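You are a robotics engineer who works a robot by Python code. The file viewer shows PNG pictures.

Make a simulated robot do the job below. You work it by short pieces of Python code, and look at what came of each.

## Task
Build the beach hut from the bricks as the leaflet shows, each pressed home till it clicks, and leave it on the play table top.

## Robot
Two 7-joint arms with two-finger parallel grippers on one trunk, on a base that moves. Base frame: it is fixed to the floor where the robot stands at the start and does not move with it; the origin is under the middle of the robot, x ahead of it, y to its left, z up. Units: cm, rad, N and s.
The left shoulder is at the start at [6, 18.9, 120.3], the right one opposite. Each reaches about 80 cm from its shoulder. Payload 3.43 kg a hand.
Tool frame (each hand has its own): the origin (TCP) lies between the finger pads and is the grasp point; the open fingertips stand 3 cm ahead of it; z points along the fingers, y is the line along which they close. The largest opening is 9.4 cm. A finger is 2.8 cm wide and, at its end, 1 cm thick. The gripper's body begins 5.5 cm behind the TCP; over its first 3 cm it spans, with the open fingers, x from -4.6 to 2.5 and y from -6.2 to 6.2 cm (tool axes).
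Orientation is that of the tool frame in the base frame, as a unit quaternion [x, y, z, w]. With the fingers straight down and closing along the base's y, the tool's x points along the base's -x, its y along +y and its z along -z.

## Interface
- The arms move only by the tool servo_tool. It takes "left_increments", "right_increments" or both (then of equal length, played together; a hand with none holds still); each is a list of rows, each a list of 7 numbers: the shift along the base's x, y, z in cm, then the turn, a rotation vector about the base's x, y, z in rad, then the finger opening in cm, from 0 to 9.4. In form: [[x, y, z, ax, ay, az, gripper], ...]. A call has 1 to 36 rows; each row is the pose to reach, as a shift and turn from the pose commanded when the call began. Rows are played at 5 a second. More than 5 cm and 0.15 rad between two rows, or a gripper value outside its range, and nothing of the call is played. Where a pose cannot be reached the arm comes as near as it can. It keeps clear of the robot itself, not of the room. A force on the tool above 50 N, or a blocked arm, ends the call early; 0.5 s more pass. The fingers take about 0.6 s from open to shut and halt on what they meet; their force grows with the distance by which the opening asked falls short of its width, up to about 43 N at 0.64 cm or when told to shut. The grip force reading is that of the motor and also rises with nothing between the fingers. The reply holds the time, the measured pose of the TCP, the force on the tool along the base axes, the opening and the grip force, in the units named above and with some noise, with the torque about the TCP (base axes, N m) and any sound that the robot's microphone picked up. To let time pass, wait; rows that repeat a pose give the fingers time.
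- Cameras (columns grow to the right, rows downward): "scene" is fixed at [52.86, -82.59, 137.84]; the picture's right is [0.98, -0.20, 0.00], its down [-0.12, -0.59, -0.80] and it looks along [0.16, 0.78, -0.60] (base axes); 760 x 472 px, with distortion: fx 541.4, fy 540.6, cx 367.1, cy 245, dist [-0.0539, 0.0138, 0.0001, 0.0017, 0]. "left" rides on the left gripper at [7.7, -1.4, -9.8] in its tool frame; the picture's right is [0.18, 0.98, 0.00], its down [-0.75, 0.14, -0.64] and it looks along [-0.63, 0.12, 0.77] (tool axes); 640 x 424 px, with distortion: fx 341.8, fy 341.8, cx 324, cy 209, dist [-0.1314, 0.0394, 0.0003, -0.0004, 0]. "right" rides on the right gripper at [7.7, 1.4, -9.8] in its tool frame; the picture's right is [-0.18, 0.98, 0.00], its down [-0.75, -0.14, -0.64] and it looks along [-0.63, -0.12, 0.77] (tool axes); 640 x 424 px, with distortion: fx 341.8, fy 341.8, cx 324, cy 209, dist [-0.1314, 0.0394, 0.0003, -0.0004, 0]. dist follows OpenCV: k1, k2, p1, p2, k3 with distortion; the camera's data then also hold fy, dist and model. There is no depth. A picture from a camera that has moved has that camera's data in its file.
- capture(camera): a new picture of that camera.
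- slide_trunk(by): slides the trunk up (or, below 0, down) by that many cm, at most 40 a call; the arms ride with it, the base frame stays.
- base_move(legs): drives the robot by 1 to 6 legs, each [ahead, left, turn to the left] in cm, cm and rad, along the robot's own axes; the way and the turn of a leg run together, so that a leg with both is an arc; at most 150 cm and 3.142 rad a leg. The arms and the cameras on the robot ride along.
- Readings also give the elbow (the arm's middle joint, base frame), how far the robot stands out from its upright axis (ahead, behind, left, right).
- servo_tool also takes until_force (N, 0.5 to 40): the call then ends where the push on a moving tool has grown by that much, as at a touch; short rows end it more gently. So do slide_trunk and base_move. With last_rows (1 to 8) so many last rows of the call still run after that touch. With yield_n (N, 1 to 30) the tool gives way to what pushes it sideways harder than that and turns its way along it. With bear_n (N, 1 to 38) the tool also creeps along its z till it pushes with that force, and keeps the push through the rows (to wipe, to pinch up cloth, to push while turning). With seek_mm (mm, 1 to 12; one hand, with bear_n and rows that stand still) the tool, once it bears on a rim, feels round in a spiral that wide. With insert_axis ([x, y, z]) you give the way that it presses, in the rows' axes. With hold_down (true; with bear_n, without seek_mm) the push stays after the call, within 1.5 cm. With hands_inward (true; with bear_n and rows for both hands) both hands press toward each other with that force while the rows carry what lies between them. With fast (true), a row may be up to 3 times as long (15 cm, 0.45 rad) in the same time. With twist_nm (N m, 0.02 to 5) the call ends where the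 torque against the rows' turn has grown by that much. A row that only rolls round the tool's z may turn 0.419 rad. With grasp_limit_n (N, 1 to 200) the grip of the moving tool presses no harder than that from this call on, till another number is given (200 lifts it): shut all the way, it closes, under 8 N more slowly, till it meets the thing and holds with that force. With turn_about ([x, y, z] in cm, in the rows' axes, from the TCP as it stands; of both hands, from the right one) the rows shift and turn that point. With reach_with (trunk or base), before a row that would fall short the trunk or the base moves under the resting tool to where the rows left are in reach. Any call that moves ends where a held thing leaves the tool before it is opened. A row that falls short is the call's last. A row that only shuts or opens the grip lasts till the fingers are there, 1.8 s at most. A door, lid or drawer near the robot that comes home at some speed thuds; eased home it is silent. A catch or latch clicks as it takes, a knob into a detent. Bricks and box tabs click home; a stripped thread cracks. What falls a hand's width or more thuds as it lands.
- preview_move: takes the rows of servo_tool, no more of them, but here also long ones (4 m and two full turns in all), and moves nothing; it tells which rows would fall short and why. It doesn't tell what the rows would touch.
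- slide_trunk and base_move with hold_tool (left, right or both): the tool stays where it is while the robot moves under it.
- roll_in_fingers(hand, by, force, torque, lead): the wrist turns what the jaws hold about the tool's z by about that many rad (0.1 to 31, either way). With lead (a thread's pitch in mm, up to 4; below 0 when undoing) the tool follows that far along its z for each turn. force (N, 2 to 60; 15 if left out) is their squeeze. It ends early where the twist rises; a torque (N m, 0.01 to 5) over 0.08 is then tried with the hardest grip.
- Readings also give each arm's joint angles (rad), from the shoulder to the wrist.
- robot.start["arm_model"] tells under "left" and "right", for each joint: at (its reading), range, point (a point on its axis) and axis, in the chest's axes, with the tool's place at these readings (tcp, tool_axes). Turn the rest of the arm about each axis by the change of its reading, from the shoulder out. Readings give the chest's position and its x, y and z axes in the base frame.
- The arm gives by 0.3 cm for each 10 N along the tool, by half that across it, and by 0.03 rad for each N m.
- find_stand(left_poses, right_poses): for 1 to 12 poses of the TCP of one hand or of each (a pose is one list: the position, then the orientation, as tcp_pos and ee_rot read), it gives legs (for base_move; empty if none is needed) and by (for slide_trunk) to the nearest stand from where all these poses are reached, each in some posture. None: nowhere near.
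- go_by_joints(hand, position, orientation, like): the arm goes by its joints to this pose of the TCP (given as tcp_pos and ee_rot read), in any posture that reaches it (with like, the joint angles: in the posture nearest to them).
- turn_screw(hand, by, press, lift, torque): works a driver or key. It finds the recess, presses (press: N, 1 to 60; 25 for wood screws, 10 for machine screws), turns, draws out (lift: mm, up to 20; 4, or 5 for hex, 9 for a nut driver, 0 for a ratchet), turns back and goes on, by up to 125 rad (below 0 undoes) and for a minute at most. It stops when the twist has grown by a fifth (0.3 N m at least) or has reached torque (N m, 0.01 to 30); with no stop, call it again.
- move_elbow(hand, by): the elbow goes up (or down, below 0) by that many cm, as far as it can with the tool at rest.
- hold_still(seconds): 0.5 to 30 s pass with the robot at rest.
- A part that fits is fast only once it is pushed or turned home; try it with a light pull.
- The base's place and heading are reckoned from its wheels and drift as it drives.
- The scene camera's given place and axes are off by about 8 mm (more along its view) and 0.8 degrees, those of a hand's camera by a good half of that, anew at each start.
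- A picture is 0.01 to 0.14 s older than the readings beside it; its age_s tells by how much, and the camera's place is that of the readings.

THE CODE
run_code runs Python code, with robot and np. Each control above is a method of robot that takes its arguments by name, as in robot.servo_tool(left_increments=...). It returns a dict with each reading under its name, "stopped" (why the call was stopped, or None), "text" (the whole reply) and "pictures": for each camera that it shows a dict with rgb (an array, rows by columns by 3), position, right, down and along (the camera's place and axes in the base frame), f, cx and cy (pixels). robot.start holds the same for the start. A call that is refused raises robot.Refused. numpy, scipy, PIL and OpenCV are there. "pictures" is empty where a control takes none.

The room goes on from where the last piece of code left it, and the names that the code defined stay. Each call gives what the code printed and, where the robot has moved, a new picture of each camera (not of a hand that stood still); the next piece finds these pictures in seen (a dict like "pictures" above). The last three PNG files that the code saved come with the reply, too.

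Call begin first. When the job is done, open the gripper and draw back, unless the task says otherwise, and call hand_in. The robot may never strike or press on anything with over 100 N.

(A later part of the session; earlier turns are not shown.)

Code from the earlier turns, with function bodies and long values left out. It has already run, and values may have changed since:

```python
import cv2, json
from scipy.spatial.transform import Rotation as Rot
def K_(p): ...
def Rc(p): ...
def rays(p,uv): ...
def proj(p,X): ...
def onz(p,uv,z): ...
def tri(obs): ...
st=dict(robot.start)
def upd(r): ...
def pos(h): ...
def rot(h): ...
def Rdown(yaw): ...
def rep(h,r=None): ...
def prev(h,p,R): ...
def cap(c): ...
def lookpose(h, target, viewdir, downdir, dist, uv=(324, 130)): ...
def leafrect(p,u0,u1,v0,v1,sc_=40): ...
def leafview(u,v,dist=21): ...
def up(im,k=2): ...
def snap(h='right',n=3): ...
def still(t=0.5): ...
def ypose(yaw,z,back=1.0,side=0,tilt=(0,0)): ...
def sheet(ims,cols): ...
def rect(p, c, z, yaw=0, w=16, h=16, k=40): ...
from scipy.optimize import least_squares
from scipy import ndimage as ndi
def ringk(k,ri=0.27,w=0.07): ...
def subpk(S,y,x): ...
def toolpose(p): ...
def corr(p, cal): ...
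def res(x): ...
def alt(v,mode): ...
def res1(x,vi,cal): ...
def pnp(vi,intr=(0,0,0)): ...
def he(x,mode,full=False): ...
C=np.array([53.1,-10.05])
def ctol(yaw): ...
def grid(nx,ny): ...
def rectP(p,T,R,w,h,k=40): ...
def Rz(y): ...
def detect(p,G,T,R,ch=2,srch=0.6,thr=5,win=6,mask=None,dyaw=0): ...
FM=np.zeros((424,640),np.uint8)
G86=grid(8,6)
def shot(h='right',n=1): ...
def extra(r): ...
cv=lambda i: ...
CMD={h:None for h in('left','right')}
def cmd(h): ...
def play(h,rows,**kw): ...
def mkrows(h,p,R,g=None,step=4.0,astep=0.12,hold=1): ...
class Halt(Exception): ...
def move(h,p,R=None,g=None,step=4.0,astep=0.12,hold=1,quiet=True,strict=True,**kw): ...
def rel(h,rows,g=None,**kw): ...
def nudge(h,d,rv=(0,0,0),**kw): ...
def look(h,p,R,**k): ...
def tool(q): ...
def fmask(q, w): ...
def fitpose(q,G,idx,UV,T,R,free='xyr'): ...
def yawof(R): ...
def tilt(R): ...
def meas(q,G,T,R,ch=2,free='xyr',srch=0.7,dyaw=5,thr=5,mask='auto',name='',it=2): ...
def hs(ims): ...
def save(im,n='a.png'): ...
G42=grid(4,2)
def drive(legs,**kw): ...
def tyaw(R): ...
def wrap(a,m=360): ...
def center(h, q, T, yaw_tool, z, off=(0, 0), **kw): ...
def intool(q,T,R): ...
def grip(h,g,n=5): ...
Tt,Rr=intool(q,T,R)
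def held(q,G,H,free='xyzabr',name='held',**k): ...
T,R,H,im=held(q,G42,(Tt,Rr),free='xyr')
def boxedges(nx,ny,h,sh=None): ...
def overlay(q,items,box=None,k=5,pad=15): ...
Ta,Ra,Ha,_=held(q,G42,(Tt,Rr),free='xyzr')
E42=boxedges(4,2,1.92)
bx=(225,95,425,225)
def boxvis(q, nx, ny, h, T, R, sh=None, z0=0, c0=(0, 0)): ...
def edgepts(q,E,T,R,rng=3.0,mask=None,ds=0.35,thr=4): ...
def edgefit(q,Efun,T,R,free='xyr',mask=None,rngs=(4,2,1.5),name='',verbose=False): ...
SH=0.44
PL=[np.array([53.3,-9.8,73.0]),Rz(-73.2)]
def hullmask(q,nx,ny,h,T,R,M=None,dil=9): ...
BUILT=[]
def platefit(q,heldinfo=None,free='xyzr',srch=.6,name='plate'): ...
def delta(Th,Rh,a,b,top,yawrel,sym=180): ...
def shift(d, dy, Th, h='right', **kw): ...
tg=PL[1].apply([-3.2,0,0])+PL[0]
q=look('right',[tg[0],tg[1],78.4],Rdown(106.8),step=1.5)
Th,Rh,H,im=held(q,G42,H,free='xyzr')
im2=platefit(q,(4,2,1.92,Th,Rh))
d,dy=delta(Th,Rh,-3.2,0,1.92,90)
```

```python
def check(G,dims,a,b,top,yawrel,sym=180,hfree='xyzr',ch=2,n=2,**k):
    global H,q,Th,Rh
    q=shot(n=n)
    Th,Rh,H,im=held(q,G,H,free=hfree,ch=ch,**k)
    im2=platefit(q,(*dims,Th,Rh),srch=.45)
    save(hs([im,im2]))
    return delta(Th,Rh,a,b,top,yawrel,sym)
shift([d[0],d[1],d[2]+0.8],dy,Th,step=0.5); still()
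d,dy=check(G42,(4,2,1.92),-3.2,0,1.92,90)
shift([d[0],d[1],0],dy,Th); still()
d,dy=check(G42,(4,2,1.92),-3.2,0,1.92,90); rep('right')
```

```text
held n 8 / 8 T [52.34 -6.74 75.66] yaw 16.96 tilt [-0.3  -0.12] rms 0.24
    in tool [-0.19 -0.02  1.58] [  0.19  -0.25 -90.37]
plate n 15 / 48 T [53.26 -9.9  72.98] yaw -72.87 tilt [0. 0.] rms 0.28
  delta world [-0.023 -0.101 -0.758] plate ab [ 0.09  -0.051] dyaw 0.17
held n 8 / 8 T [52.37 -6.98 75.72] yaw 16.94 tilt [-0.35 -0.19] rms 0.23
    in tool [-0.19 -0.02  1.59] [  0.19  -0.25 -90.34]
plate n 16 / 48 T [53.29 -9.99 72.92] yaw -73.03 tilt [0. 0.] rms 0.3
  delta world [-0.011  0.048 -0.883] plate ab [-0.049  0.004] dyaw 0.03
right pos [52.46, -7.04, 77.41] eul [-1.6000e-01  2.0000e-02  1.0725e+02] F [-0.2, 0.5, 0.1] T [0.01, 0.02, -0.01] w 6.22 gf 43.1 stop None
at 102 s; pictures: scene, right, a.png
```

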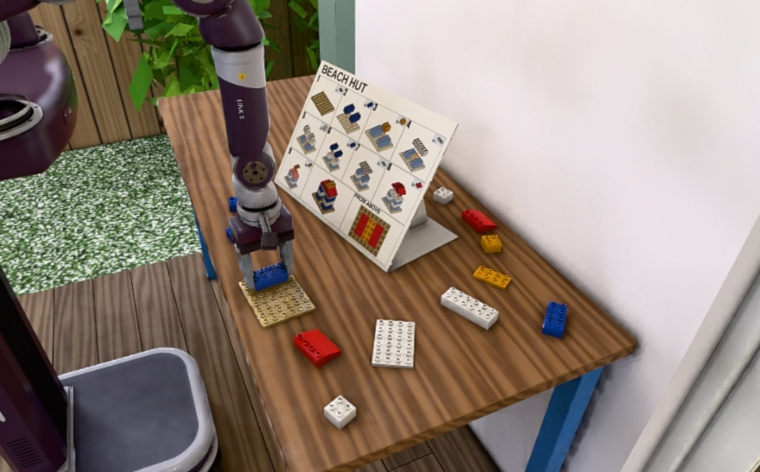

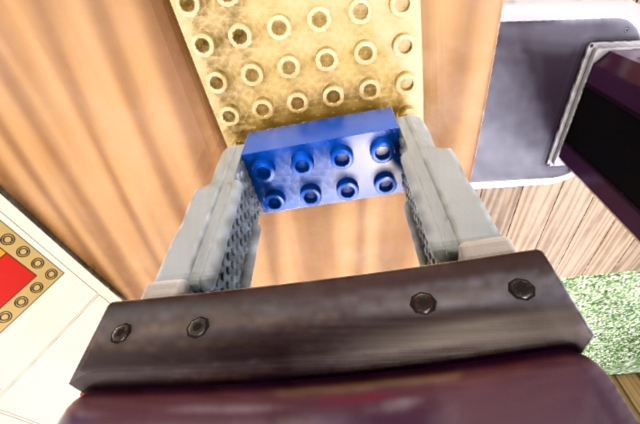

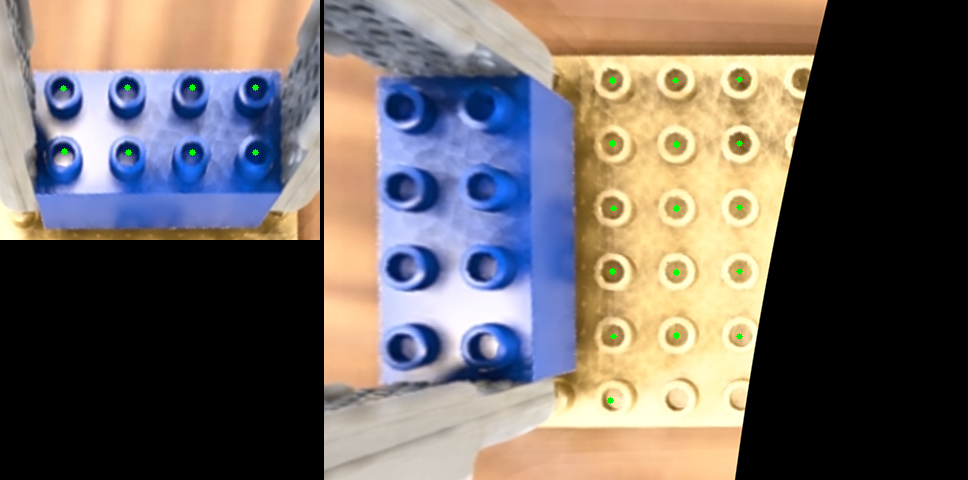

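```python
z0=pos('right')[2]
r=rel('right',[(0,0,-0.06*i) for i in range(1,21)],until_force=6); rep('right',r); print(extra(r),'went',round(z0-pos('right')[2],2))
r=still(0.6); rep('right',r); print(extra(r))
d,dy=check(G42,(4,2,1.92),-3.2,0,1.92,90)
```

```text
right pos [52.49, -7.07, 76.8] eul [ -0.23   0.12 107.25] F [0.4, 0.7, 0.5] T [0.0, 0.04, 0.0] w 6.22 gf 42.6 stop stopped in row 15 (right hand): the force on the tool changed by as much as was asked; the commanded pose now lies on the row's line, as far along as the tool got
['time_s: 105.5', "stopped in row 15 (right hand): the force on the tool changed by as much as was asked; the commanded pose now lies on the row's line, as far along as the tool got"] went 0.61
right pos [52.45, -7.09, 76.79] eul [ -0.14   0.18 107.25] F [0.8, 1.4, 0.9] T [0.02, 0.02, 0.0] w 6.22 gf 43.4 stop None
['time_s: 106.2']
held n 8 / 8 T [52.28 -6.94 75.3 ] yaw 16.95 tilt [-0.25 -0.22] rms 0.21
    in tool [-0.19 -0.01  1.58] [  0.19  -0.25 -90.37]
plate n 15 / 48 T [53.2  -9.9  73.08] yaw -73.02 tilt [0. 0.] rms 0.24
  delta world [-0.012  0.1   -0.295] plate ab [-0.099  0.018] dyaw 0.03
at 106 s; pictures: scene, right, a.png
```

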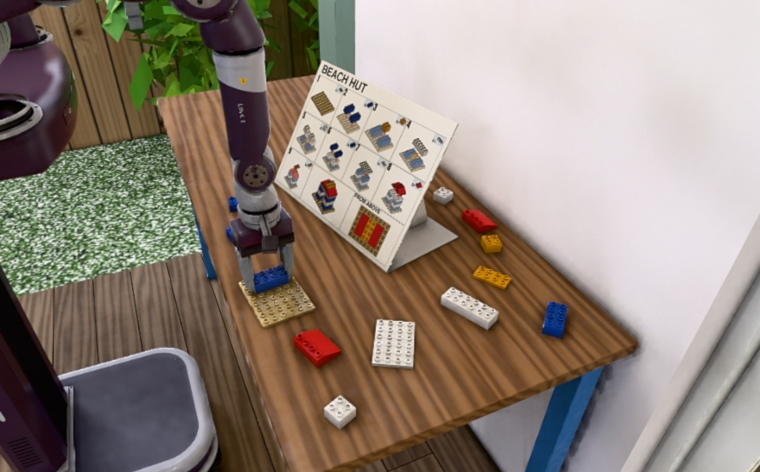

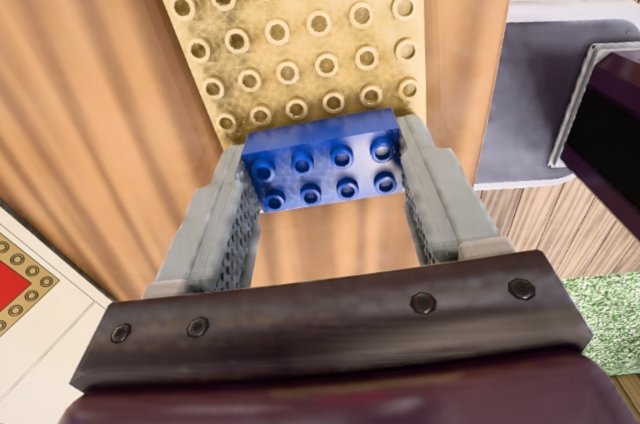

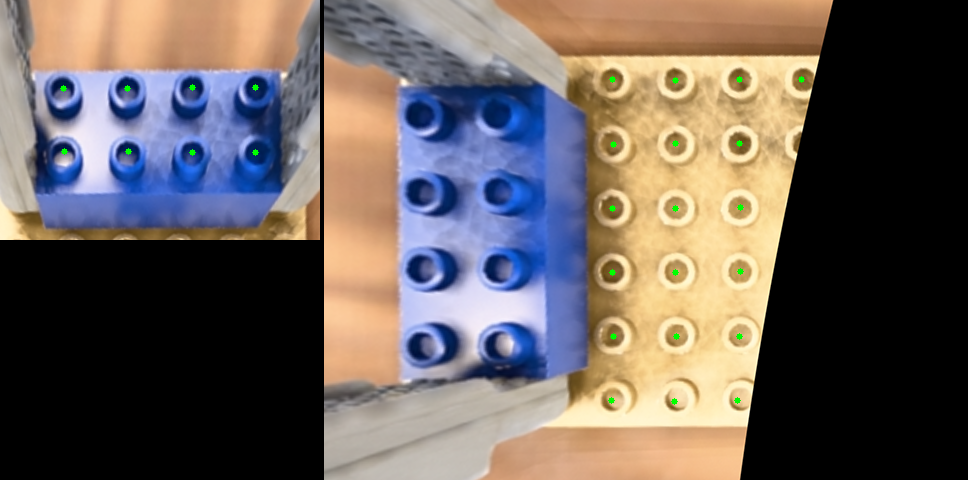

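```python
nudge('right',np.r_[d[:2]*1.2,0.12]); still()
d,dy=check(G42,(4,2,1.92),-3.2,0,1.92,90); rep('right')
z0=pos('right')[2]
r=rel('right',[(0,0,0)]*10,bear_n=20); rep('right',r); print(extra(r),'went',round(z0-pos('right')[2],2))
d,dy=check(G42,(4,2,1.92),-3.2,0,1.92,90)
```

```text
held n 8 / 8 T [52.25 -6.77 75.21] yaw 16.94 tilt [-0.3  -0.22] rms 0.22
    in tool [-0.19 -0.02  1.59] [  0.19  -0.25 -90.38]
plate n 16 / 48 T [53.18 -9.89 72.97] yaw -72.97 tilt [0. 0.] rms 0.28
  delta world [-0.002 -0.061 -0.315] plate ab [ 0.058 -0.02 ] dyaw 0.09
right pos [52.49, -7.0, 76.85] eul [ -0.14   0.18 107.25] F [-0.5, 0.2, -0.1] T [-0.01, 0.0, 0.02] w 6.22 gf 42.7 stop None
right pos [52.43, -6.92, 76.83] eul [ 4.8000e-01 -7.0000e-02  1.0766e+02] F [-0.1, -0.2, 21.4] T [0.12, 0.49, 0.17] w 6.22 gf 42.9 stop None
['time_s: 109.3'] went 0.02
held n 8 / 8 T [52.28 -6.76 75.16] yaw 17.36 tilt [ 0.32 -0.25] rms 0.21
    in tool [-0.2  -0.01  1.59] [  0.19  -0.25 -90.37]
plate n 17 / 48 T [53.21 -9.9  72.99] yaw -72.99 tilt [0. 0.] rms 0.35
  delta world [-0.006 -0.081 -0.248] plate ab [ 0.076 -0.03 ] dyaw -0.34
at 109 s; pictures: scene, a.png
```

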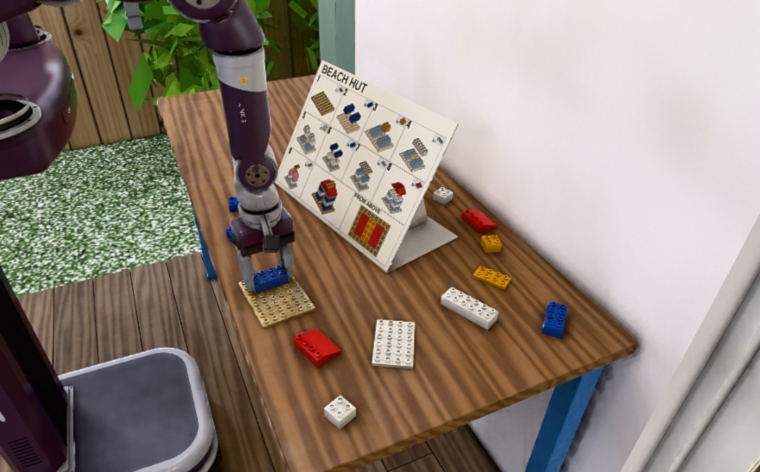

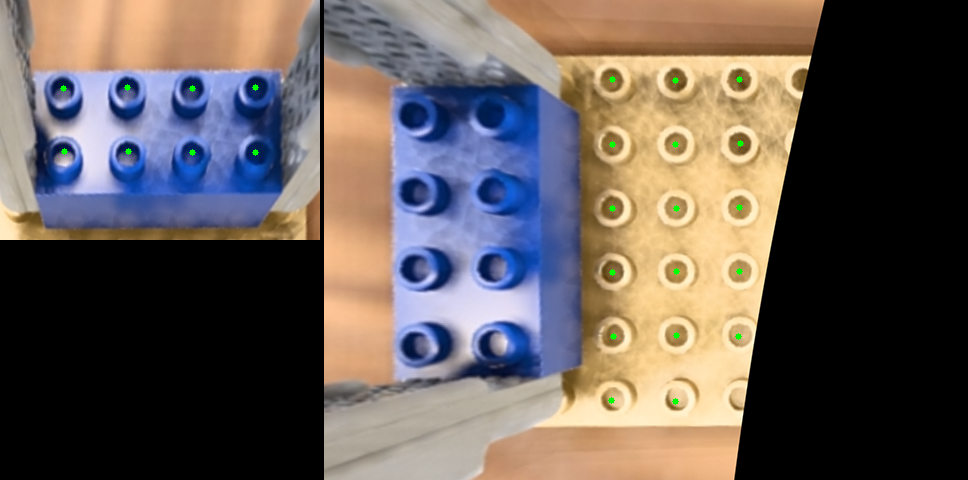

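```python
r=still(0.6); rep('right',r)
z0=pos('right')[2]
r=rel('right',[(0,0,0)]*10,bear_n=35,seek_mm=3); rep('right',r); print(extra(r),'went',round(z0-pos('right')[2],2))
r=still(0.6); rep('right',r); print(extra(r))
d,dy=check(G42,(4,2,1.92),-3.2,0,1.92,90)
```

```text
right pos [52.47, -6.93, 76.74] eul [  0.     0.   107.41] F [-1.4, -0.3, 14.9] T [0.05, -0.05, 0.01] w 6.22 gf 42.6 stop None
right pos [52.2, -7.13, 76.59] eul [  0.     0.   108.07] F [-0.4, -1.5, 8.5] T [-0.06, -0.1, -0.09] w 6.22 gf 42.9 stop None
['time_s: 126.4', 'the right tool went since the first touch: [-0.21, -0.09, -0.03]'] went 0.15
right pos [52.2, -7.1, 76.59] eul [ 1.600e-01 -3.000e-02  1.083e+02] F [-0.4, -1.1, 6.4] T [-0.06, 0.07, -0.06] w 6.22 gf 42.9 stop None
['time_s: 127.0']
held n 8 / 8 T [52.16 -6.85 74.85] yaw 17.9 tilt [-0.11 -0.18] rms 0.21
    in tool [-0.19 -0.01  1.58] [  0.19  -0.25 -90.4 ]
plate n 16 / 48 T [ 53.19 -10.01  72.91] yaw -71.83 tilt [0. 0.] rms 0.28
  delta world [ 0.029 -0.121 -0.016] plate ab [ 0.125 -0.01 ] dyaw 0.27
at 127 s; pictures: scene, a.png
```

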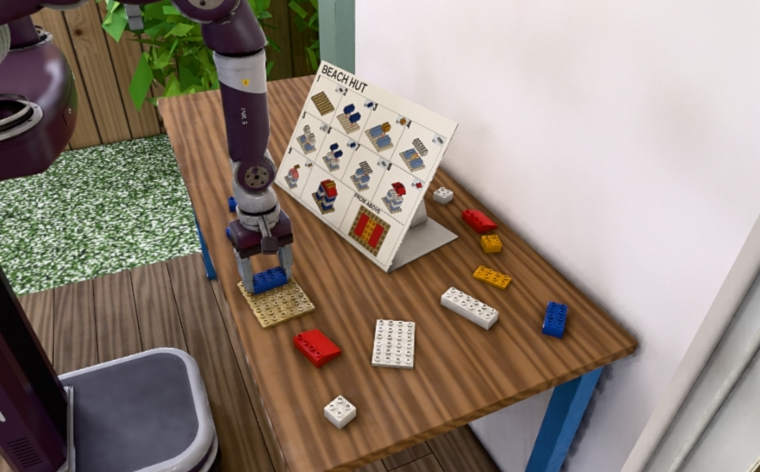

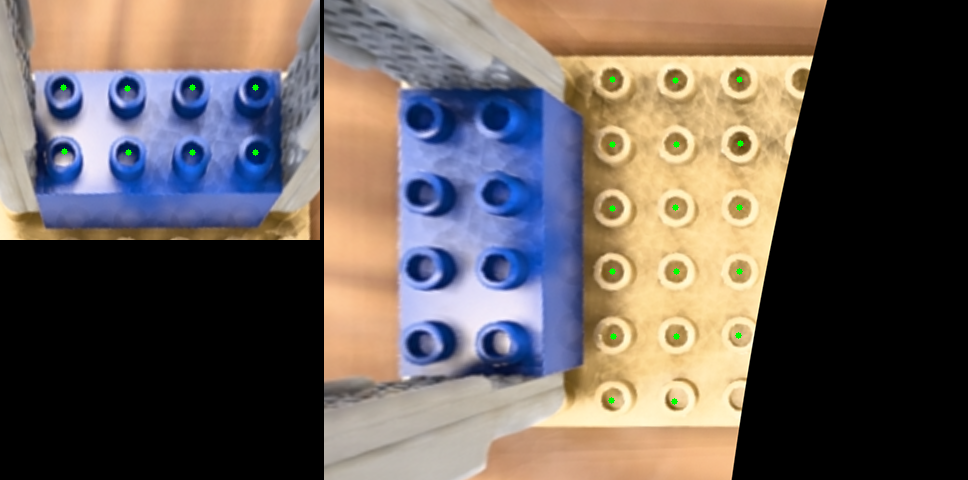

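```python
z0=pos('right')[2]
r=rel('right',[(0,0,0)]*12,bear_n=35); print(r['text'],'went',round(z0-pos('right')[2],2)); print(r.keys())
r=still(0.6); rep('right',r); print(extra(r))
d,dy=check(G42,(4,2,1.92),-3.2,0,1.92,90)
```

```text
time_s: 129.6
left_tcp_pos: [28.73, 51.98, 108.07]
left_ee_rot: [-0.098, 0.995, -0.001, 0.001]
left_ft_force: [0.3, 0.7, 0.3]
left_mean force: [0.01, -0.1, 0.09]
left_torque: [0.02, 0.0, 0.01]
left_gripper_width: 9.38
left_grip_force: 0.1
left_joint angles: [0.77, 0.12, 0.321, 2.079, -0.002, 0.623, -0.768]
left_elbow: [18.51, 36.74, 148.75]
right_tcp_pos: [52.27, -7.1, 76.42]
right_ee_rot: [0.809, -0.588, 0.001, 0.001]
right_ft_force: [-1.4, -2.3, 33.4]
right_mean force: [-0.1, -1.6, 31.75]
right_torque: [0.07, 0.17, 0.11]
right_gripper_width: 6.22
right_grip_force: 43.4
right_joint angles: [0.105, 1.091, 0.473, 1.581, -0.037, 0.0, -1.756]
right_elbow: [48.79, -7.55, 124.13]
right joints allow a turn about the tool's z of: [6.283, -4.014]
trunk travel left (down, up): [-77.1, 21.9]
robot x, y, heading: [9.55, 7.1, 0.199]
stands out: [44.5, 25.7, 46.4, 32.7]
chest position: [9.38, 7.35, 119.88]
chest axes: [[0.9805, 0.1963, 0.0009], [-0.1963, 0.9805, -0.0015], [-0.0012, 0.0013, 1.0]]
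heard: click went 0.17
dict_keys(['stopped', 'text', 'time_s', 'left_tcp_pos', 'left_ee_rot', 'left_ft_force', 'left_mean force', 'left_torque', 'left_gripper_width', 'left_grip_force', 'left_joint angles', 'left_elbow', 'right_tcp_pos', 'right_ee_rot', 'right_ft_force', 'right_mean force', 'right_torque', 'right_gripper_width', 'right_grip_force', 'right_joint angles', 'right_elbow', "right joints allow a turn about the tool's z of", 'trunk travel left (down, up)', 'robot x, y, heading', 'stands out', 'chest position', 'chest axes', 'heard', 'pictures'])
right pos [52.27, -7.1, 76.42] eul [3.0000e-02 1.6000e-01 1.0798e+02] F [-1.2, -1.9, 32.6] T [0.06, 0.26, 0.1] w 6.22 gf 43.0 stop None
['time_s: 130.2']
held n 8 / 8 T [52.11 -6.81 74.74] yaw 17.58 tilt [-0.11 -0.14] rms 0.21
    in tool [-0.19 -0.01  1.57] [  0.19  -0.25 -90.39]
plate n 15 / 48 T [53.12 -9.98 72.95] yaw -71.87 tilt [0. 0.] rms 0.2
  delta world [ 0.021 -0.123  0.128] plate ab [ 0.124 -0.018] dyaw 0.54
at 130 s; pictures: scene, a.png
```

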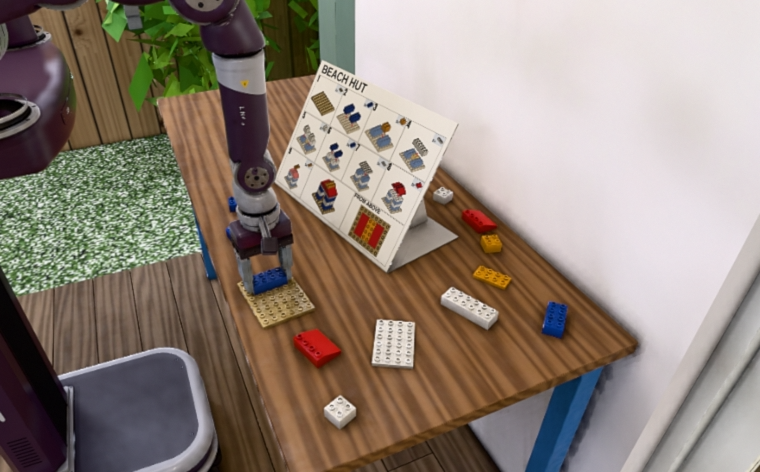

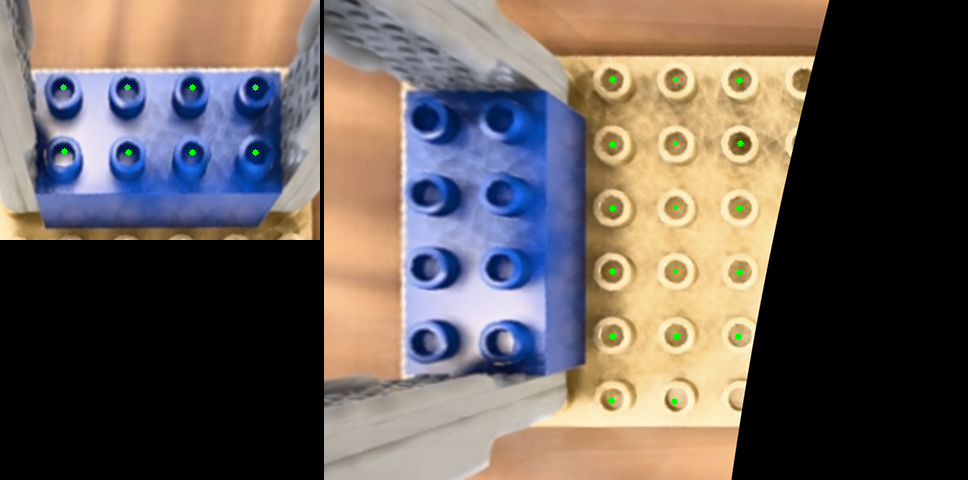

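```python
def Fz(h='right'):
    r=still(0.5); return np.array(r[h+'_mean force'])
def unload(h='right'):
    for i in range(6):
        F=Fz(h)
        if F[2]<4: break
        r=rel(h,[(0,0,min(F[2]*0.028,1.0))]*2); CMD[h]=None
        if 'heard' in r: print('heard',r['heard'])
    print('  unloaded F',F,'z',pos(h)[2])
def release(g,up_=6,h='right'):
    unload(h)
    r=rel(h,[(0,0,0)]*4,g=g); print('  released',st[h+'_gripper_width'],extra(r))
    r=rel(h,[(0,0,z) for z in(0.3,0.8,1.5,2.5,4)]+[(0,0,up_)]*2); CMD[h]=None; rep(h,r); print('   ',extra(r))
release(7.6)
move('right',[53.2,-11,83],Rdown(108),g=9.4); still(); q=shot(n=2)
BUILT.append((2,4,1.92,-3.2,0,1.92))
im=platefit(q,free='xyzr')
def verify(q,G,a,b,top,yawrel=0,ch=2,free='xyzr',name='part',**k):
    T0=PL[1].apply([a,b,top])+PL[0]
    T,R,im=meas(q,G,T0,Rz(yawrel)*PL[1],ch=ch,free=free,srch=.3,dyaw=0,name=name,**k)
    if T is not None: print('    off its place (a,b,z)',np.round(PL[1].inv().apply(T-T0),3),'yaw',round(wrap(yawof(R)-yawof(PL[1])-yawrel),2))
    return im
im2=verify(q,G42,-3.2,0,1.92,90); verify(q,G42,-3.2,0,1.92,90,free='xyr')
save(hs([im,im2]))
```

```text
unloaded F [0.11 0.29 1.16] z 76.4
  released 7.6 ['time_s: 134.2']
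right pos [52.1, -6.98, 82.2] eul [ 1.6000e-01 -3.0000e-02  1.0782e+02] F [0.1, -0.8, -0.2] T [-0.02, 0.03, 0.04] w 7.6 gf 0.0 stop None
    ['time_s: 136.0']
plate n 32 / 48 T [52.97 -9.96 73.1 ] yaw -72.17 tilt [0. 0.] rms 0.25
part n 3 / 8 T [51.98 -6.89 74.95] yaw 17.59 tilt [0. 0.] rms 0.08
    off its place (a,b,z) [-0.03  -0.001 -0.063] yaw -0.24
part n 8 / 8 T [51.99 -6.94 75.02] yaw 17.56 tilt [0. 0.] rms 0.12
    off its place (a,b,z) [ 0.022 -0.007  0.   ] yaw -0.27
at 138 s; pictures: scene, right, a.png
```

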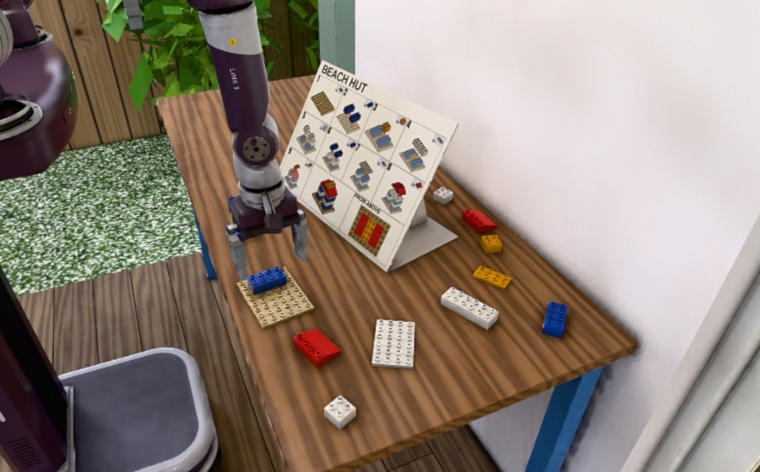

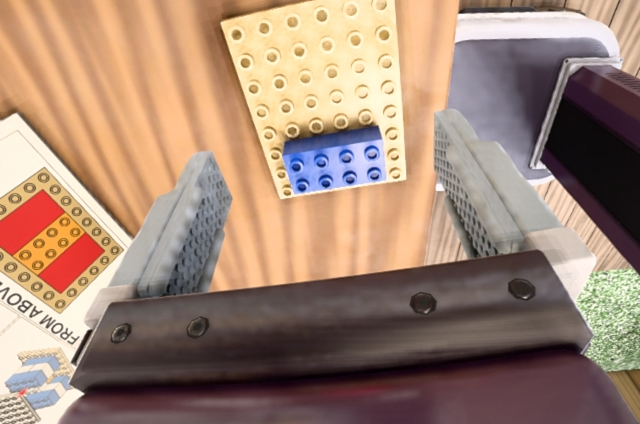

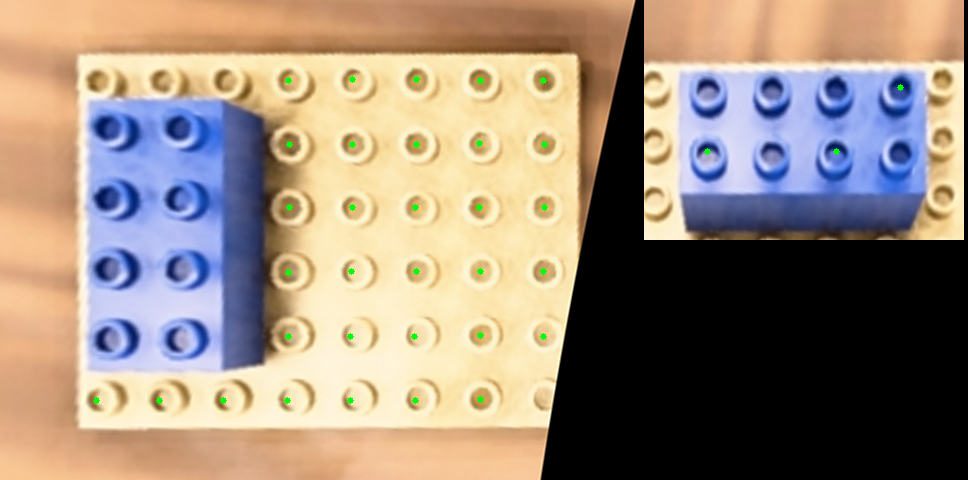

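```python
def detect(p,G,T,R,ch=2,srch=0.6,thr=5,win=6,mask=None,dyaw=0):
    k=40;w=2*np.ceil(np.abs(G[:,0]).max()+srch+1.4);h=2*np.ceil(np.abs(G[:,1]).max()+srch+1.4)
    im=rectP(p,T,R,w,h,k); g=im.astype(np.float32); g=g[...,ch] if ch is not None else g.mean(2)
    S=cv2.filter2D(g,-1,ringk(k,0.26)); Ss=cv2.GaussianBlur(np.sqrt(np.clip(S,0,None)),(0,0),1.5); n=int(srch*k)
    uv0=proj(p,R.apply(np.c_[G,0*G[:,0]])+T)
    good=np.array([(6<u[0]<634 and 7<u[1]<418) and not(mask is not None and mask[int(u[1]),int(u[0])]) for u in uv0])
    if good.sum()<2: good[:]=True
    best=None
    for dy in (np.arange(-dyaw,dyaw+.01,1.0) if dyaw else [0]):
        Gp=G@ctol(dy).T; px=np.round((w/2+Gp[:,0])*k-.5).astype(int);py=np.round((h/2-Gp[:,1])*k-.5).astype(int)
        try: acc=sum(Ss[y-n:y+n+1,x-n:x+n+1] for x,y in zip(px[good],py[good]))
        except ValueError: continue
        m=np.unravel_index(acc.argmax(),acc.shape)
        if best is None or acc.max()>best[0]: best=(acc.max(),px+m[1]-n,py+m[0]-n)
    idx=[];UV=[];im=im.copy()
    for i,(x,y) in enumerate(zip(best[1],best[2])):
        W=S[y-win:y+win+1,x-win:x+win+1];m=np.unravel_index(W.argmax(),W.shape)
        if min(m)==0 or max(m)==2*win or W.max()<thr: continue
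        xx,yy=subpk(S,y-win+m[0],x-win+m[1])
        uv=proj(p,R.apply([(xx+.5)/k-w/2,h/2-(yy+.5)/k,0])+T)[0]
        if not(6<uv[0]<634 and 7<uv[1]<418): continue
        if mask is not None and mask[int(uv[1]),int(uv[0])]: continue
        idx.append(i);UV.append(uv); cv2.circle(im,(int(round(xx)),int(round(yy))),3,(0,255,0),-1)
    return np.array(idx,int),np.array(UV).reshape(-1,2),im
def approach(G,T,yaw,rel_,ztcp,gopen,zhov=80.5,zmid=None,ch=2,thr=5,off=(0,0),srch=1.0,dyaw=6,ztrav=86):
    # rel_: tool yaw minus part yaw
    global q,Tp,Rp
    T=np.array(T,float)
    if ztrav: move('right',[T[0],T[1],ztrav],Rdown(yaw+rel_),g=9.4)
    q=look('right',[T[0],T[1],zhov],Rdown(yaw+rel_))
    Tp,Rp,im=meas(q,G,T,Rz(yaw),name='hover',srch=srch,dyaw=dyaw,ch=ch,thr=thr)
    zmid=T[2]+3.7 if zmid is None else zmid
    center('right',q,Tp,yawof(Rp)+rel_,zmid,off=off,g=gopen); still(); q=shot()
    Tp,Rp,im2=meas(q,G,Tp,Rp,name='mid',srch=.5,dyaw=2,ch=ch,thr=thr); print('   in tool',np.round(intool(q,Tp,Rp)[0],2))
    save(hs([im,im2]))
def descend(G,rel_,ztcp,ch=2,thr=5,off=(0,0)):
    global q,Tp,Rp
    r=center('right',q,Tp,yawof(Rp)+rel_,ztcp,off=off,step=0.5,until_force=8); still(); q=shot()
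    Tp,Rp,im=meas(q,G,Tp,Rp,name='low',srch=.4,dyaw=2,ch=ch,thr=thr); print('   in tool',np.round(intool(q,Tp,Rp)[0],2),'dyaw',round(wrap(tyaw(tool(q)[1])-yawof(Rp)-rel_),2)); rep('right')
    return im
def take(G,w,rel_,ch=2,thr=5,lift=6):
    global q,H,Th,Rh,ZP
    rel('right',[(0,0,0)]*2,g=w+.5); grip('right',0,4); still()
    q=shot(); ZP=(pos('right')[2]+tool(q)[0][2])/2
    Ht=intool(q,Tp,Rp)[0]; Ht[2]=ZP-Tp[2]
    Rr=Rdown(rel_).inv()
    Rr=Rot.from_matrix(Rr.as_matrix())
    nudge('right',[0,0,lift],step=1.5); still(); rep('right'); q=shot(n=2)
    held(q,G,(Ht,Rr),free='xyzr',ch=ch,thr=thr,name='held(free)')
    Th,Rh,H,im=held(q,G,(Ht,Rr),free='xy',ch=ch,thr=thr); print('   pick z',round(ZP,2))
    return im
approach(G42,[48.3,10.5,74.28],20,90,75.7,8.0)
```

```text
hover n 8 / 8 T [48.15 10.68 74.28] yaw 22.87 tilt [0. 0.] rms 0.16
mid n 8 / 8 T [48.2  10.61 74.28] yaw 23.05 tilt [0. 0.] rms 0.17
   in tool [-0.03  0.04  3.84]
at 142 s; pictures: scene, right, a.png
```

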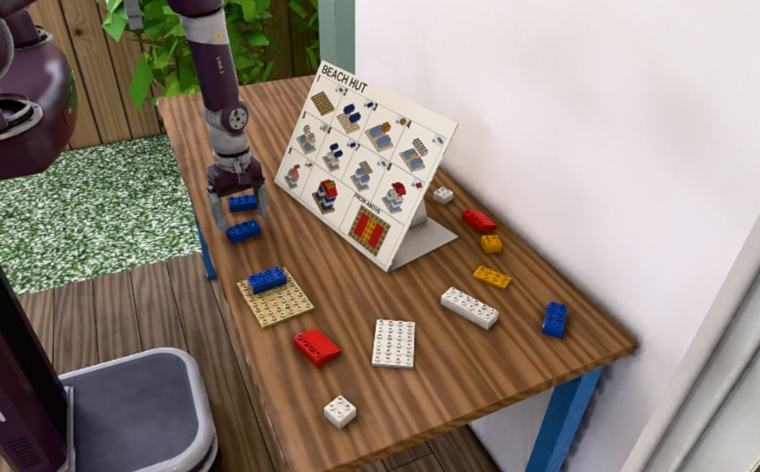

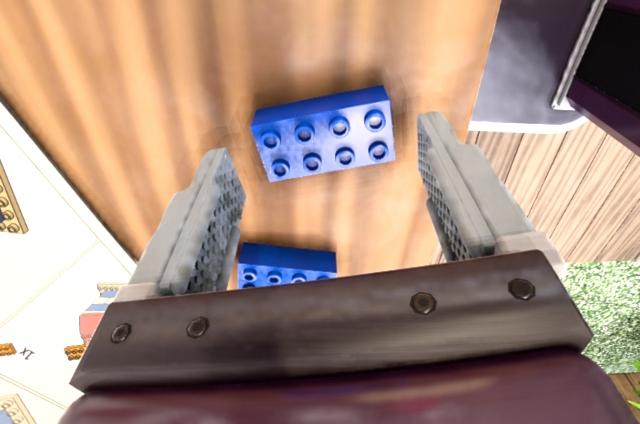

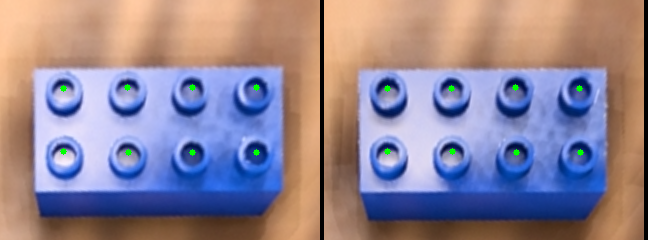

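```python
im=descend(G42,90,75.7); im2=take(G42,6.4,90)
CH={'blue':2,'tan':2,'yellow':1,'white':2,'red':0}
BUILT=[(2,4,1.92,-3.2,0,1.92)]; COLS=['blue']; STUDS=[grid(2,4)]
def boxes():
    B=[(8,6,.64,0,0,0)]+BUILT
    return [(np.array([a-nx*.8,b-ny*.8,top-SH-h]),np.array([a+nx*.8,b+ny*.8,top-SH])) for nx,ny,h,a,b,top in B]
def occluded(c,X,BX,eps=.03):
    d=c-X; out=np.zeros(len(X),bool)
    for lo,hi in BX:
        with np.errstate(divide='ignore',invalid='ignore'):
            t1=(lo+eps-X)/d;t2=(hi-eps-X)/d
        tn=np.minimum(t1,t2).max(1);tf=np.maximum(t1,t2).min(1)
        out|=(tf>np.maximum(tn,0))&(tn<1)
    return out
def studvis(q,T,R,M):
    c=R.inv().apply(q['position']-T); BX=boxes(); BXs=[(lo,hi+[0,0,0.0]) for lo,hi in BX]; out=[]
    for (nx,ny,h,a,b,top),col,G in zip([(8,6,.64,0,0,0)]+BUILT,['tan']+COLS,[G86]+STUDS):
        X=np.c_[G+[a,b],np.full(len(G),top)]; ok=np.ones(len(G),bool)
        for o in[(.42,0,0),(-.42,0,0),(0,.42,0),(0,-.42,0)]: ok&=~occluded(c,X+o,BXs)
        uv=proj(q,R.apply(X)+T)
        ok&=np.array([(8<u[0]<632 and 8<u[1]<416) and not M[int(u[1]),int(u[0])] for u in uv])
        if ok.any(): out.append((X[ok],col))
    return out
def asmobs(q,T,R,M,win=6,thr=4):
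    XX=[];UU=[];k=40
    for X,col in studvis(q,T,R,M):
        z=X[0,2]; im=rectP(q,T+R.apply([0,0,z]),R,15,12,k); S=cv2.filter2D(im[...,CH[col]].astype(np.float32),-1,ringk(k,0.26))
        for x_ in X:
            x=int(round((7.5+x_[0])*k-.5));y=int(round((6-x_[1])*k-.5))
            W=S[y-win:y+win+1,x-win:x+win+1];m=np.unravel_index(W.argmax(),W.shape)
            if min(m)==0 or max(m)==2*win or W.max()<thr: continue
            xx,yy=subpk(S,y-win+m[0],x-win+m[1])
            XX.append(x_);UU.append(np.r_[proj(q,R.apply([(xx+.5)/k-7.5,6-(yy+.5)/k,z])+T)[0],min(1,W.max()/15)])
    return np.array(XX).reshape(-1,3),np.array(UU).reshape(-1,3)
def asmedges(q,T,R,M,rng):
    c=R.inv().apply(q['position']-T); BX=boxes(); E=[]
    for i,(nx,ny,h,a,b,top) in enumerate([(8,6,.64,0,0,0)]+BUILT):
        if i and COLS[i-1]=='red': continue
        E+=list(boxvis(q,nx,ny,h,T,R,z0=top,c0=(a,b)))
    D=edgepts(q,np.array(E),T,R,rng,M,ds=.5,thr=6)
    if len(D): D=D[~occluded(c,D[:,:3],[(lo,hi+[0,0,.3]) for lo,hi in BX[1:]],eps=.06)]
    return D
def asmfit(q,heldinfo=None,coarse=.5,we=0.5,show=True,zsig=0.08):
    M=fmask(q,st['right_gripper_width'])
    if heldinfo: M=hullmask(q,*heldinfo,M=M,dil=7)
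    T=np.r_[PL[0][:2],73.0];R=Rz(yawof(PL[1]))
    if coarse:
        k=40;n=int(coarse*k);acc={dy:0 for dy in(-2,-1,0,1,2)}
        for X,col in studvis(q,T,R,M):
            im=rectP(q,T+[0,0,X[0,2]],R,18,16,k); S=cv2.filter2D(im[...,CH[col]].astype(np.float32),-1,ringk(k,0.26)); S=cv2.GaussianBlur(np.sqrt(np.clip(S,0,None)),(0,0),2)
            for dy in acc:
                for a,b in X[:,:2]@ctol(dy).T:
                    x=int(round((9+a)*k));y=int(round((8-b)*k)); acc[dy]=acc[dy]+S[y-n:y+n+1,x-n:x+n+1]
        dy=max(acc,key=lambda d:acc[d].max()); m=np.unravel_index(acc[dy].argmax(),acc[dy].shape)
        T=T+R.apply([(m[1]-n)/k,-(m[0]-n)/k,0]);R=Rz(dy)*R
    for it in range(2):
        X,U=asmobs(q,T,R,M,7-2*it); D=asmedges(q,T,R,M,2.5-it)
        def mk(x): return T+x[:3],Rz(x[3])*R
        def rs(x,sp=False):
            t,r=mk(x); a=((proj(q,r.apply(X)+t)-U[:,:2])*U[:,2:]).ravel() if len(X) else np.zeros(0)
            b=((proj(q,r.apply(D[:,:3])+t)-D[:,3:5])*D[:,5:7]).sum(1)*D[:,7]*we if len(D) else np.zeros(0)
            return (a,b) if sp else np.r_[a,b]
        def rr(x):
            e=rs(x); return np.r_[np.sign(e)*.35*np.sqrt(np.log1p((e/.35)**2)),(T[2]+x[2]-73.0)/zsig*.4]
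        so=least_squares(rr,np.zeros(4)); a,b=rs(so.x,True); T,R=mk(so.x)
    PL[0],PL[1]=T,R
    print('asm studs',len(X),'edges',len(D),'T',np.round(T,2),'yaw',round(yawof(R),2),'mad',round(np.median(np.abs(a)),2) if len(a) else None,round(np.median(np.abs(b))/we,2))
    k=3;im=np.array(up(q['rgb'][:280,120:520],k))
    f=lambda u:(int(round((u[0]-120+.5)*k-.5)),int(round((u[1]+.5)*k-.5)))
    for u in (proj(q,R.apply(X)+T) if len(X) else []): cv2.circle(im,f(u),3,(0,255,0),-1)
    for u in proj(q,R.apply(D[:,:3])+T): cv2.circle(im,f(u),1,(255,0,255),-1)
    return im
def check(G,dims,a,b,top,yawrel,sym=180,hfree='xy',ch=2,n=2,thr=5,coarse=.5):
    global H,q,Th,Rh
    q=shot(n=n)
    Th,Rh,H,im=held(q,G,H,free=hfree,ch=ch,thr=thr)
    im2=asmfit(q,(*dims,Th,Rh),coarse=coarse)
    for u in proj(q,Rh.apply(np.c_[G,0*G[:,0]])+Th): cv2.circle(im2,(int((u[0]-120+.5)*3),int((u[1]+.5)*3)),3,(255,255,0),-1)
    save(im2)
    return delta(Th,Rh,a,b,top,yawrel,sym)
def hover(a,b,top,yawtool,ztrav,gap=1.6):
    tg=PL[1].apply([a,b,top])+PL[0]; R=Rdown(yawof(PL[1])+yawtool); p=tg-R.apply(H[0])
    if pos('right')[2]<ztrav-.5: move('right',np.r_[pos('right')[:2],ztrav])
    move('right',[p[0],p[1],ztrav],R); move('right',p+[0,0,gap],R,step=1.5); still()
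hover(3.2,0,1.92,180,83)
A=(G42,(4,2,1.92),3.2,0,1.92,90)
d,dy=check(*A)
```

```text
low n 8 / 8 T [48.19 10.61 74.28] yaw 23.04 tilt [0. 0.] rms 0.17
   in tool [ 0.08 -0.1   1.56] dyaw 0.2
right pos [48.16, 10.69, 75.95] eul [  0.13  -0.19 113.41] F [0.1, -0.2, 0.3] T [0.01, -0.03, -0.01] w 8.0 gf 0.0 stop None
right pos [48.26, 10.69, 75.93] eul [-2.5000e-01 -3.0000e-02  1.1326e+02] F [0.3, -0.4, 0.5] T [-0.03, 0.02, 0.0] w 6.22 gf 43.0 stop None
    ['time_s: 146.3']
right pos [47.99, 10.71, 81.78] eul [-2.5000e-01 -3.0000e-02  1.1326e+02] F [0.8, -0.2, -0.6] T [-0.01, -0.02, 0.01] w 6.22 gf 43.3 stop None
held(free) n 8 / 8 T [47.92 10.61 80.27] yaw 22.61 tilt [-0.19 -0.04] rms 0.24
    in tool [ 0.04 -0.02  1.53] [ -0.     0.   -90.62]
held n 7 / 8 T [47.9  10.66 80.21] yaw 23.24 tilt [-0.19 -0.04] rms 0.36
    in tool [-0.01 -0.02  1.59] [  0.   0. -90.]
   pick z 75.87
held n 7 / 8 T [ 53.92 -13.17  76.94] yaw 17.6 tilt [-0.02  0.08] rms 0.38
    in tool [-0.01 -0.02  1.59] [  0.   0. -90.]
asm studs 15 edges 75 T [52.96 -9.95 73.05] yaw -72.09 mad 0.11 0.24
  delta world [ 0.022  0.177 -1.963] plate ab [-0.161  0.076] dyaw 0.31
at 153 s; pictures: scene, right, a.png
```

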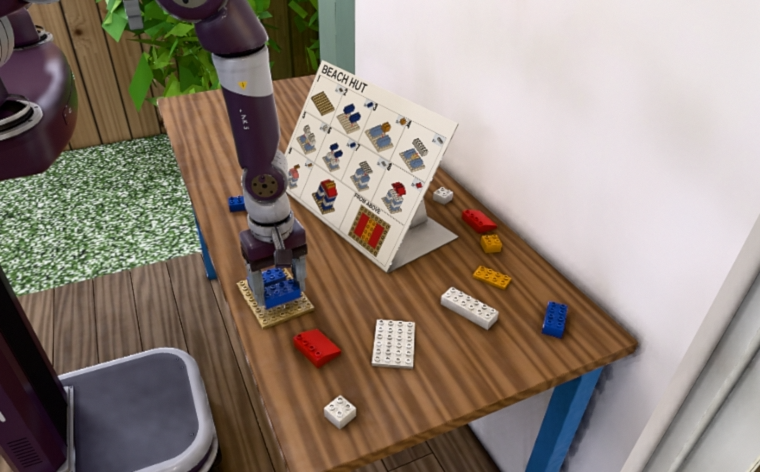

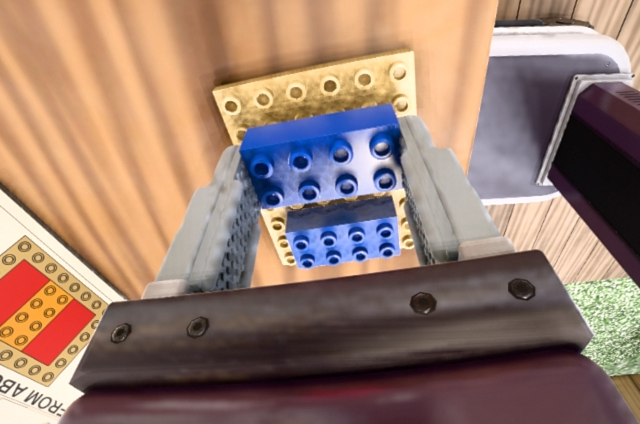

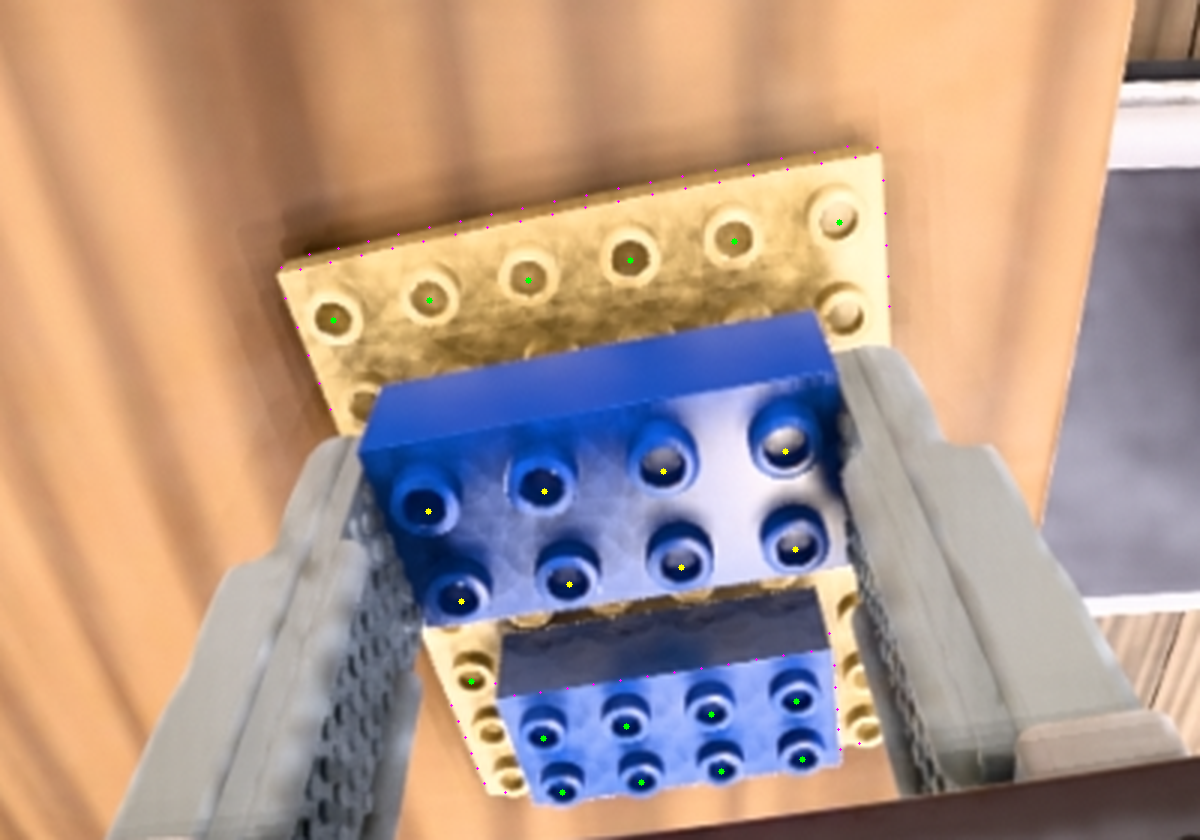

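```python
for fr in('xy','xyr','xyz','xyzr'):
    Te,Re=edgefit(q,lambda t,r:boxvis(q,4,2,1.92,t,r),Th,Rh,fr,name=fr,verbose=fr=='xy',rngs=(2.5,1.5)); print(np.round(intool(q,Te,Re)[0],2),round(yawof(Re)-yawof(Rh),2))
Te,Re=edgefit(q,lambda t,r:boxvis(q,4,2,1.92,t,r),Th,Rh,'xy',rngs=(2.5,1.5))
save(overlay(q,[(boxvis(q,4,2,1.92,Te,Re),G42,Te,Re,(255,255,0))],bx,6))
```

```text
xy edges n 74 T [ 53.93 -13.18  76.94] yaw 17.6 tilt [-0.02  0.08] mad 0.31
     [-3.2 -1.6 -0.4  3.2 -1.6 -0.4] 17 0.17
     [-3.2 -1.6 -2.4  3.2 -1.6 -2.4] 17 -0.15
     [-3.2 -1.6 -0.4 -3.2 -1.6 -2.4] 4 -0.52
     [ 3.2 -1.6 -0.4  3.2  1.6 -0.4] 8 -0.24
     [ 3.2 -1.6 -0.4  3.2 -1.6 -2.4] 4 0.57
     [ 3.2  1.6 -0.4 -3.2  1.6 -0.4] 17 -0.39
     [-3.2  1.6 -0.4 -3.2 -1.6 -0.4] 7 -0.44
[ 0.01 -0.02  1.59] 0.0
xyr edges n 74 T [ 53.93 -13.19  76.94] yaw 17.32 tilt [-0.01  0.08] mad 0.25
[ 0.01 -0.02  1.59] -0.28
xyz edges n 75 T [ 53.94 -13.23  77.02] yaw 17.6 tilt [-0.02  0.08] mad 0.19
[ 0.05 -0.01  1.51] 0.0
xyzr edges n 75 T [ 53.94 -13.23  77.01] yaw 17.44 tilt [-0.01  0.08] mad 0.16
[ 0.05 -0.02  1.52] -0.15
 edges n 74 T [ 53.93 -13.18  76.94] yaw 17.6 tilt [-0.02  0.08] mad 0.31
at 153 s; pictures: a.png
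```

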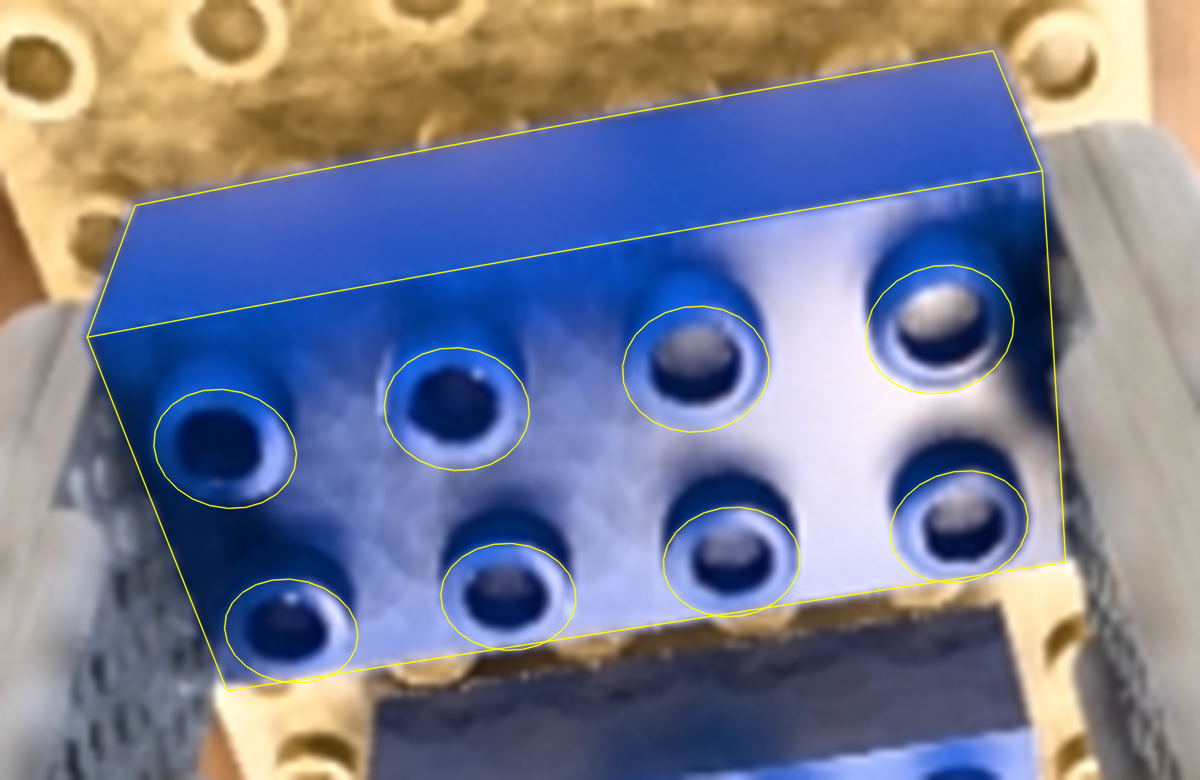

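```python
def check(G,dims,a,b,top,yawrel,sym=180,n=2,coarse=.5,Ef=None):
    global q,Th,Rh
    q=shot(n=n); t,Rt=tool(q); Th,Rh=Rt.apply(H[0])+t,Rt*H[1]
    Ef=Ef or (lambda t,r:boxvis(q,*dims,t,r))
    Te,Re=edgefit(q,Ef,Th,Rh,'xy',rngs=(2,1.5),name='held'); print('    edge fit minus assumed (tool)',np.round(intool(q,Te,Re)[0]-H[0],2))
    im2=asmfit(q,(*dims,Th,Rh),coarse=coarse)
    for u in proj(q,Rh.apply(np.c_[G,0*G[:,0]])+Th): cv2.circle(im2,(int((u[0]-120+.5)*3),int((u[1]+.5)*3)),3,(255,255,0),-1)
    save(im2)
    return delta(Th,Rh,a,b,top,yawrel,sym)
def align(A,gap=0.75,tol=0.035,nmax=6,**k):
    d,dy=check(*A,**k)
    for i in range(nmax):
        if np.linalg.norm(d[:2])<tol and abs(dy)<0.3 and abs(d[2]+gap)<0.2: break
        dz=d[2]+gap if abs(d[2]+gap)>0.12 else 0
        g_=1.0 if np.linalg.norm(d[:2])>0.12 else 0.8
        shift([d[0]*g_,d[1]*g_,dz],dy if abs(dy)>0.2 else 0,Th,step=0.5); still()
        d,dy=check(*A,**k)
    return d,dy
def touch(A,f=5,**k):
    r=rel('right',[(0,0,-0.06*i) for i in range(1,22)],until_force=f); rep('right',r); print(extra(r)[1:][-1:])
    still(); return check(*A,**k)
def press(N=35,n=12,**k):
    z0=pos('right')[2]
    r=rel('right',[(0,0,0)]*n,bear_n=N,**k); rep('right',r); print('  PRESS',extra(r),'went',round(z0-pos('right')[2],2))
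    return 'click' in str(r.get('heard',''))
H=(np.array([0.03,-0.02,1.55]),H[1])
d,dy=align(A); d,dy=touch(A); print('expected seat z',ZP+0.64)
```

```text
held edges n 74 T [ 53.93 -13.21  76.98] yaw 17.6 tilt [-0.02  0.08] mad 0.21
    edge fit minus assumed (tool) [-0.  0.  0.]
asm studs 15 edges 75 T [52.96 -9.95 73.05] yaw -72.1 mad 0.11 0.25
  delta world [ 0.01   0.213 -2.005] plate ab [-0.2    0.075] dyaw 0.31
held edges n 74 T [ 53.98 -12.97  75.49] yaw 17.65 tilt [0.04 0.09] mad 0.26
    edge fit minus assumed (tool) [ 0.01 -0.01  0.  ]
asm studs 11 edges 81 T [52.95 -9.98 72.94] yaw -72.04 mad 0.21 0.29
  delta world [-0.037 -0.061 -0.624] plate ab [ 0.046 -0.054] dyaw 0.32
held edges n 74 T [ 53.84 -12.96  75.67] yaw 18.08 tilt [ 0.08 -0.03] mad 0.29
    edge fit minus assumed (tool) [ 0.01 -0.01 -0.  ]
asm studs 11 edges 76 T [52.86 -9.91 73.  ] yaw -72.13 mad 0.18 0.29
  delta world [ 0.009 -0.006 -0.747] plate ab [0.008 0.006] dyaw -0.21
right pos [53.96, -12.81, 76.77] eul [ 1.6000e-01 -3.0000e-02  1.0814e+02] F [0.2, 0.0, -0.9] T [-0.01, -0.03, 0.04] w 6.22 gf 42.4 stop stopped in row 12 (right hand): the force on the tool changed by as much as was asked; the commanded pose now lies on the row's line, as far along as the tool got
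["stopped in row 12 (right hand): the force on the tool changed by as much as was asked; the commanded pose now lies on the row's line, as far along as the tool got"]
held edges n 74 T [ 53.88 -12.97  75.13] yaw 18.18 tilt [0.14 0.11] mad 0.24
    edge fit minus assumed (tool) [ 0.01 -0.01 -0.  ]
asm studs 11 edges 81 T [ 52.88 -10.01  72.99] yaw -72.01 mad 0.15 0.32
  delta world [-0.004 -0.09  -0.221] plate ab [ 0.085 -0.031] dyaw -0.19
expected seat z 76.51252122701494
at 159 s; pictures: scene, right, a.png
```

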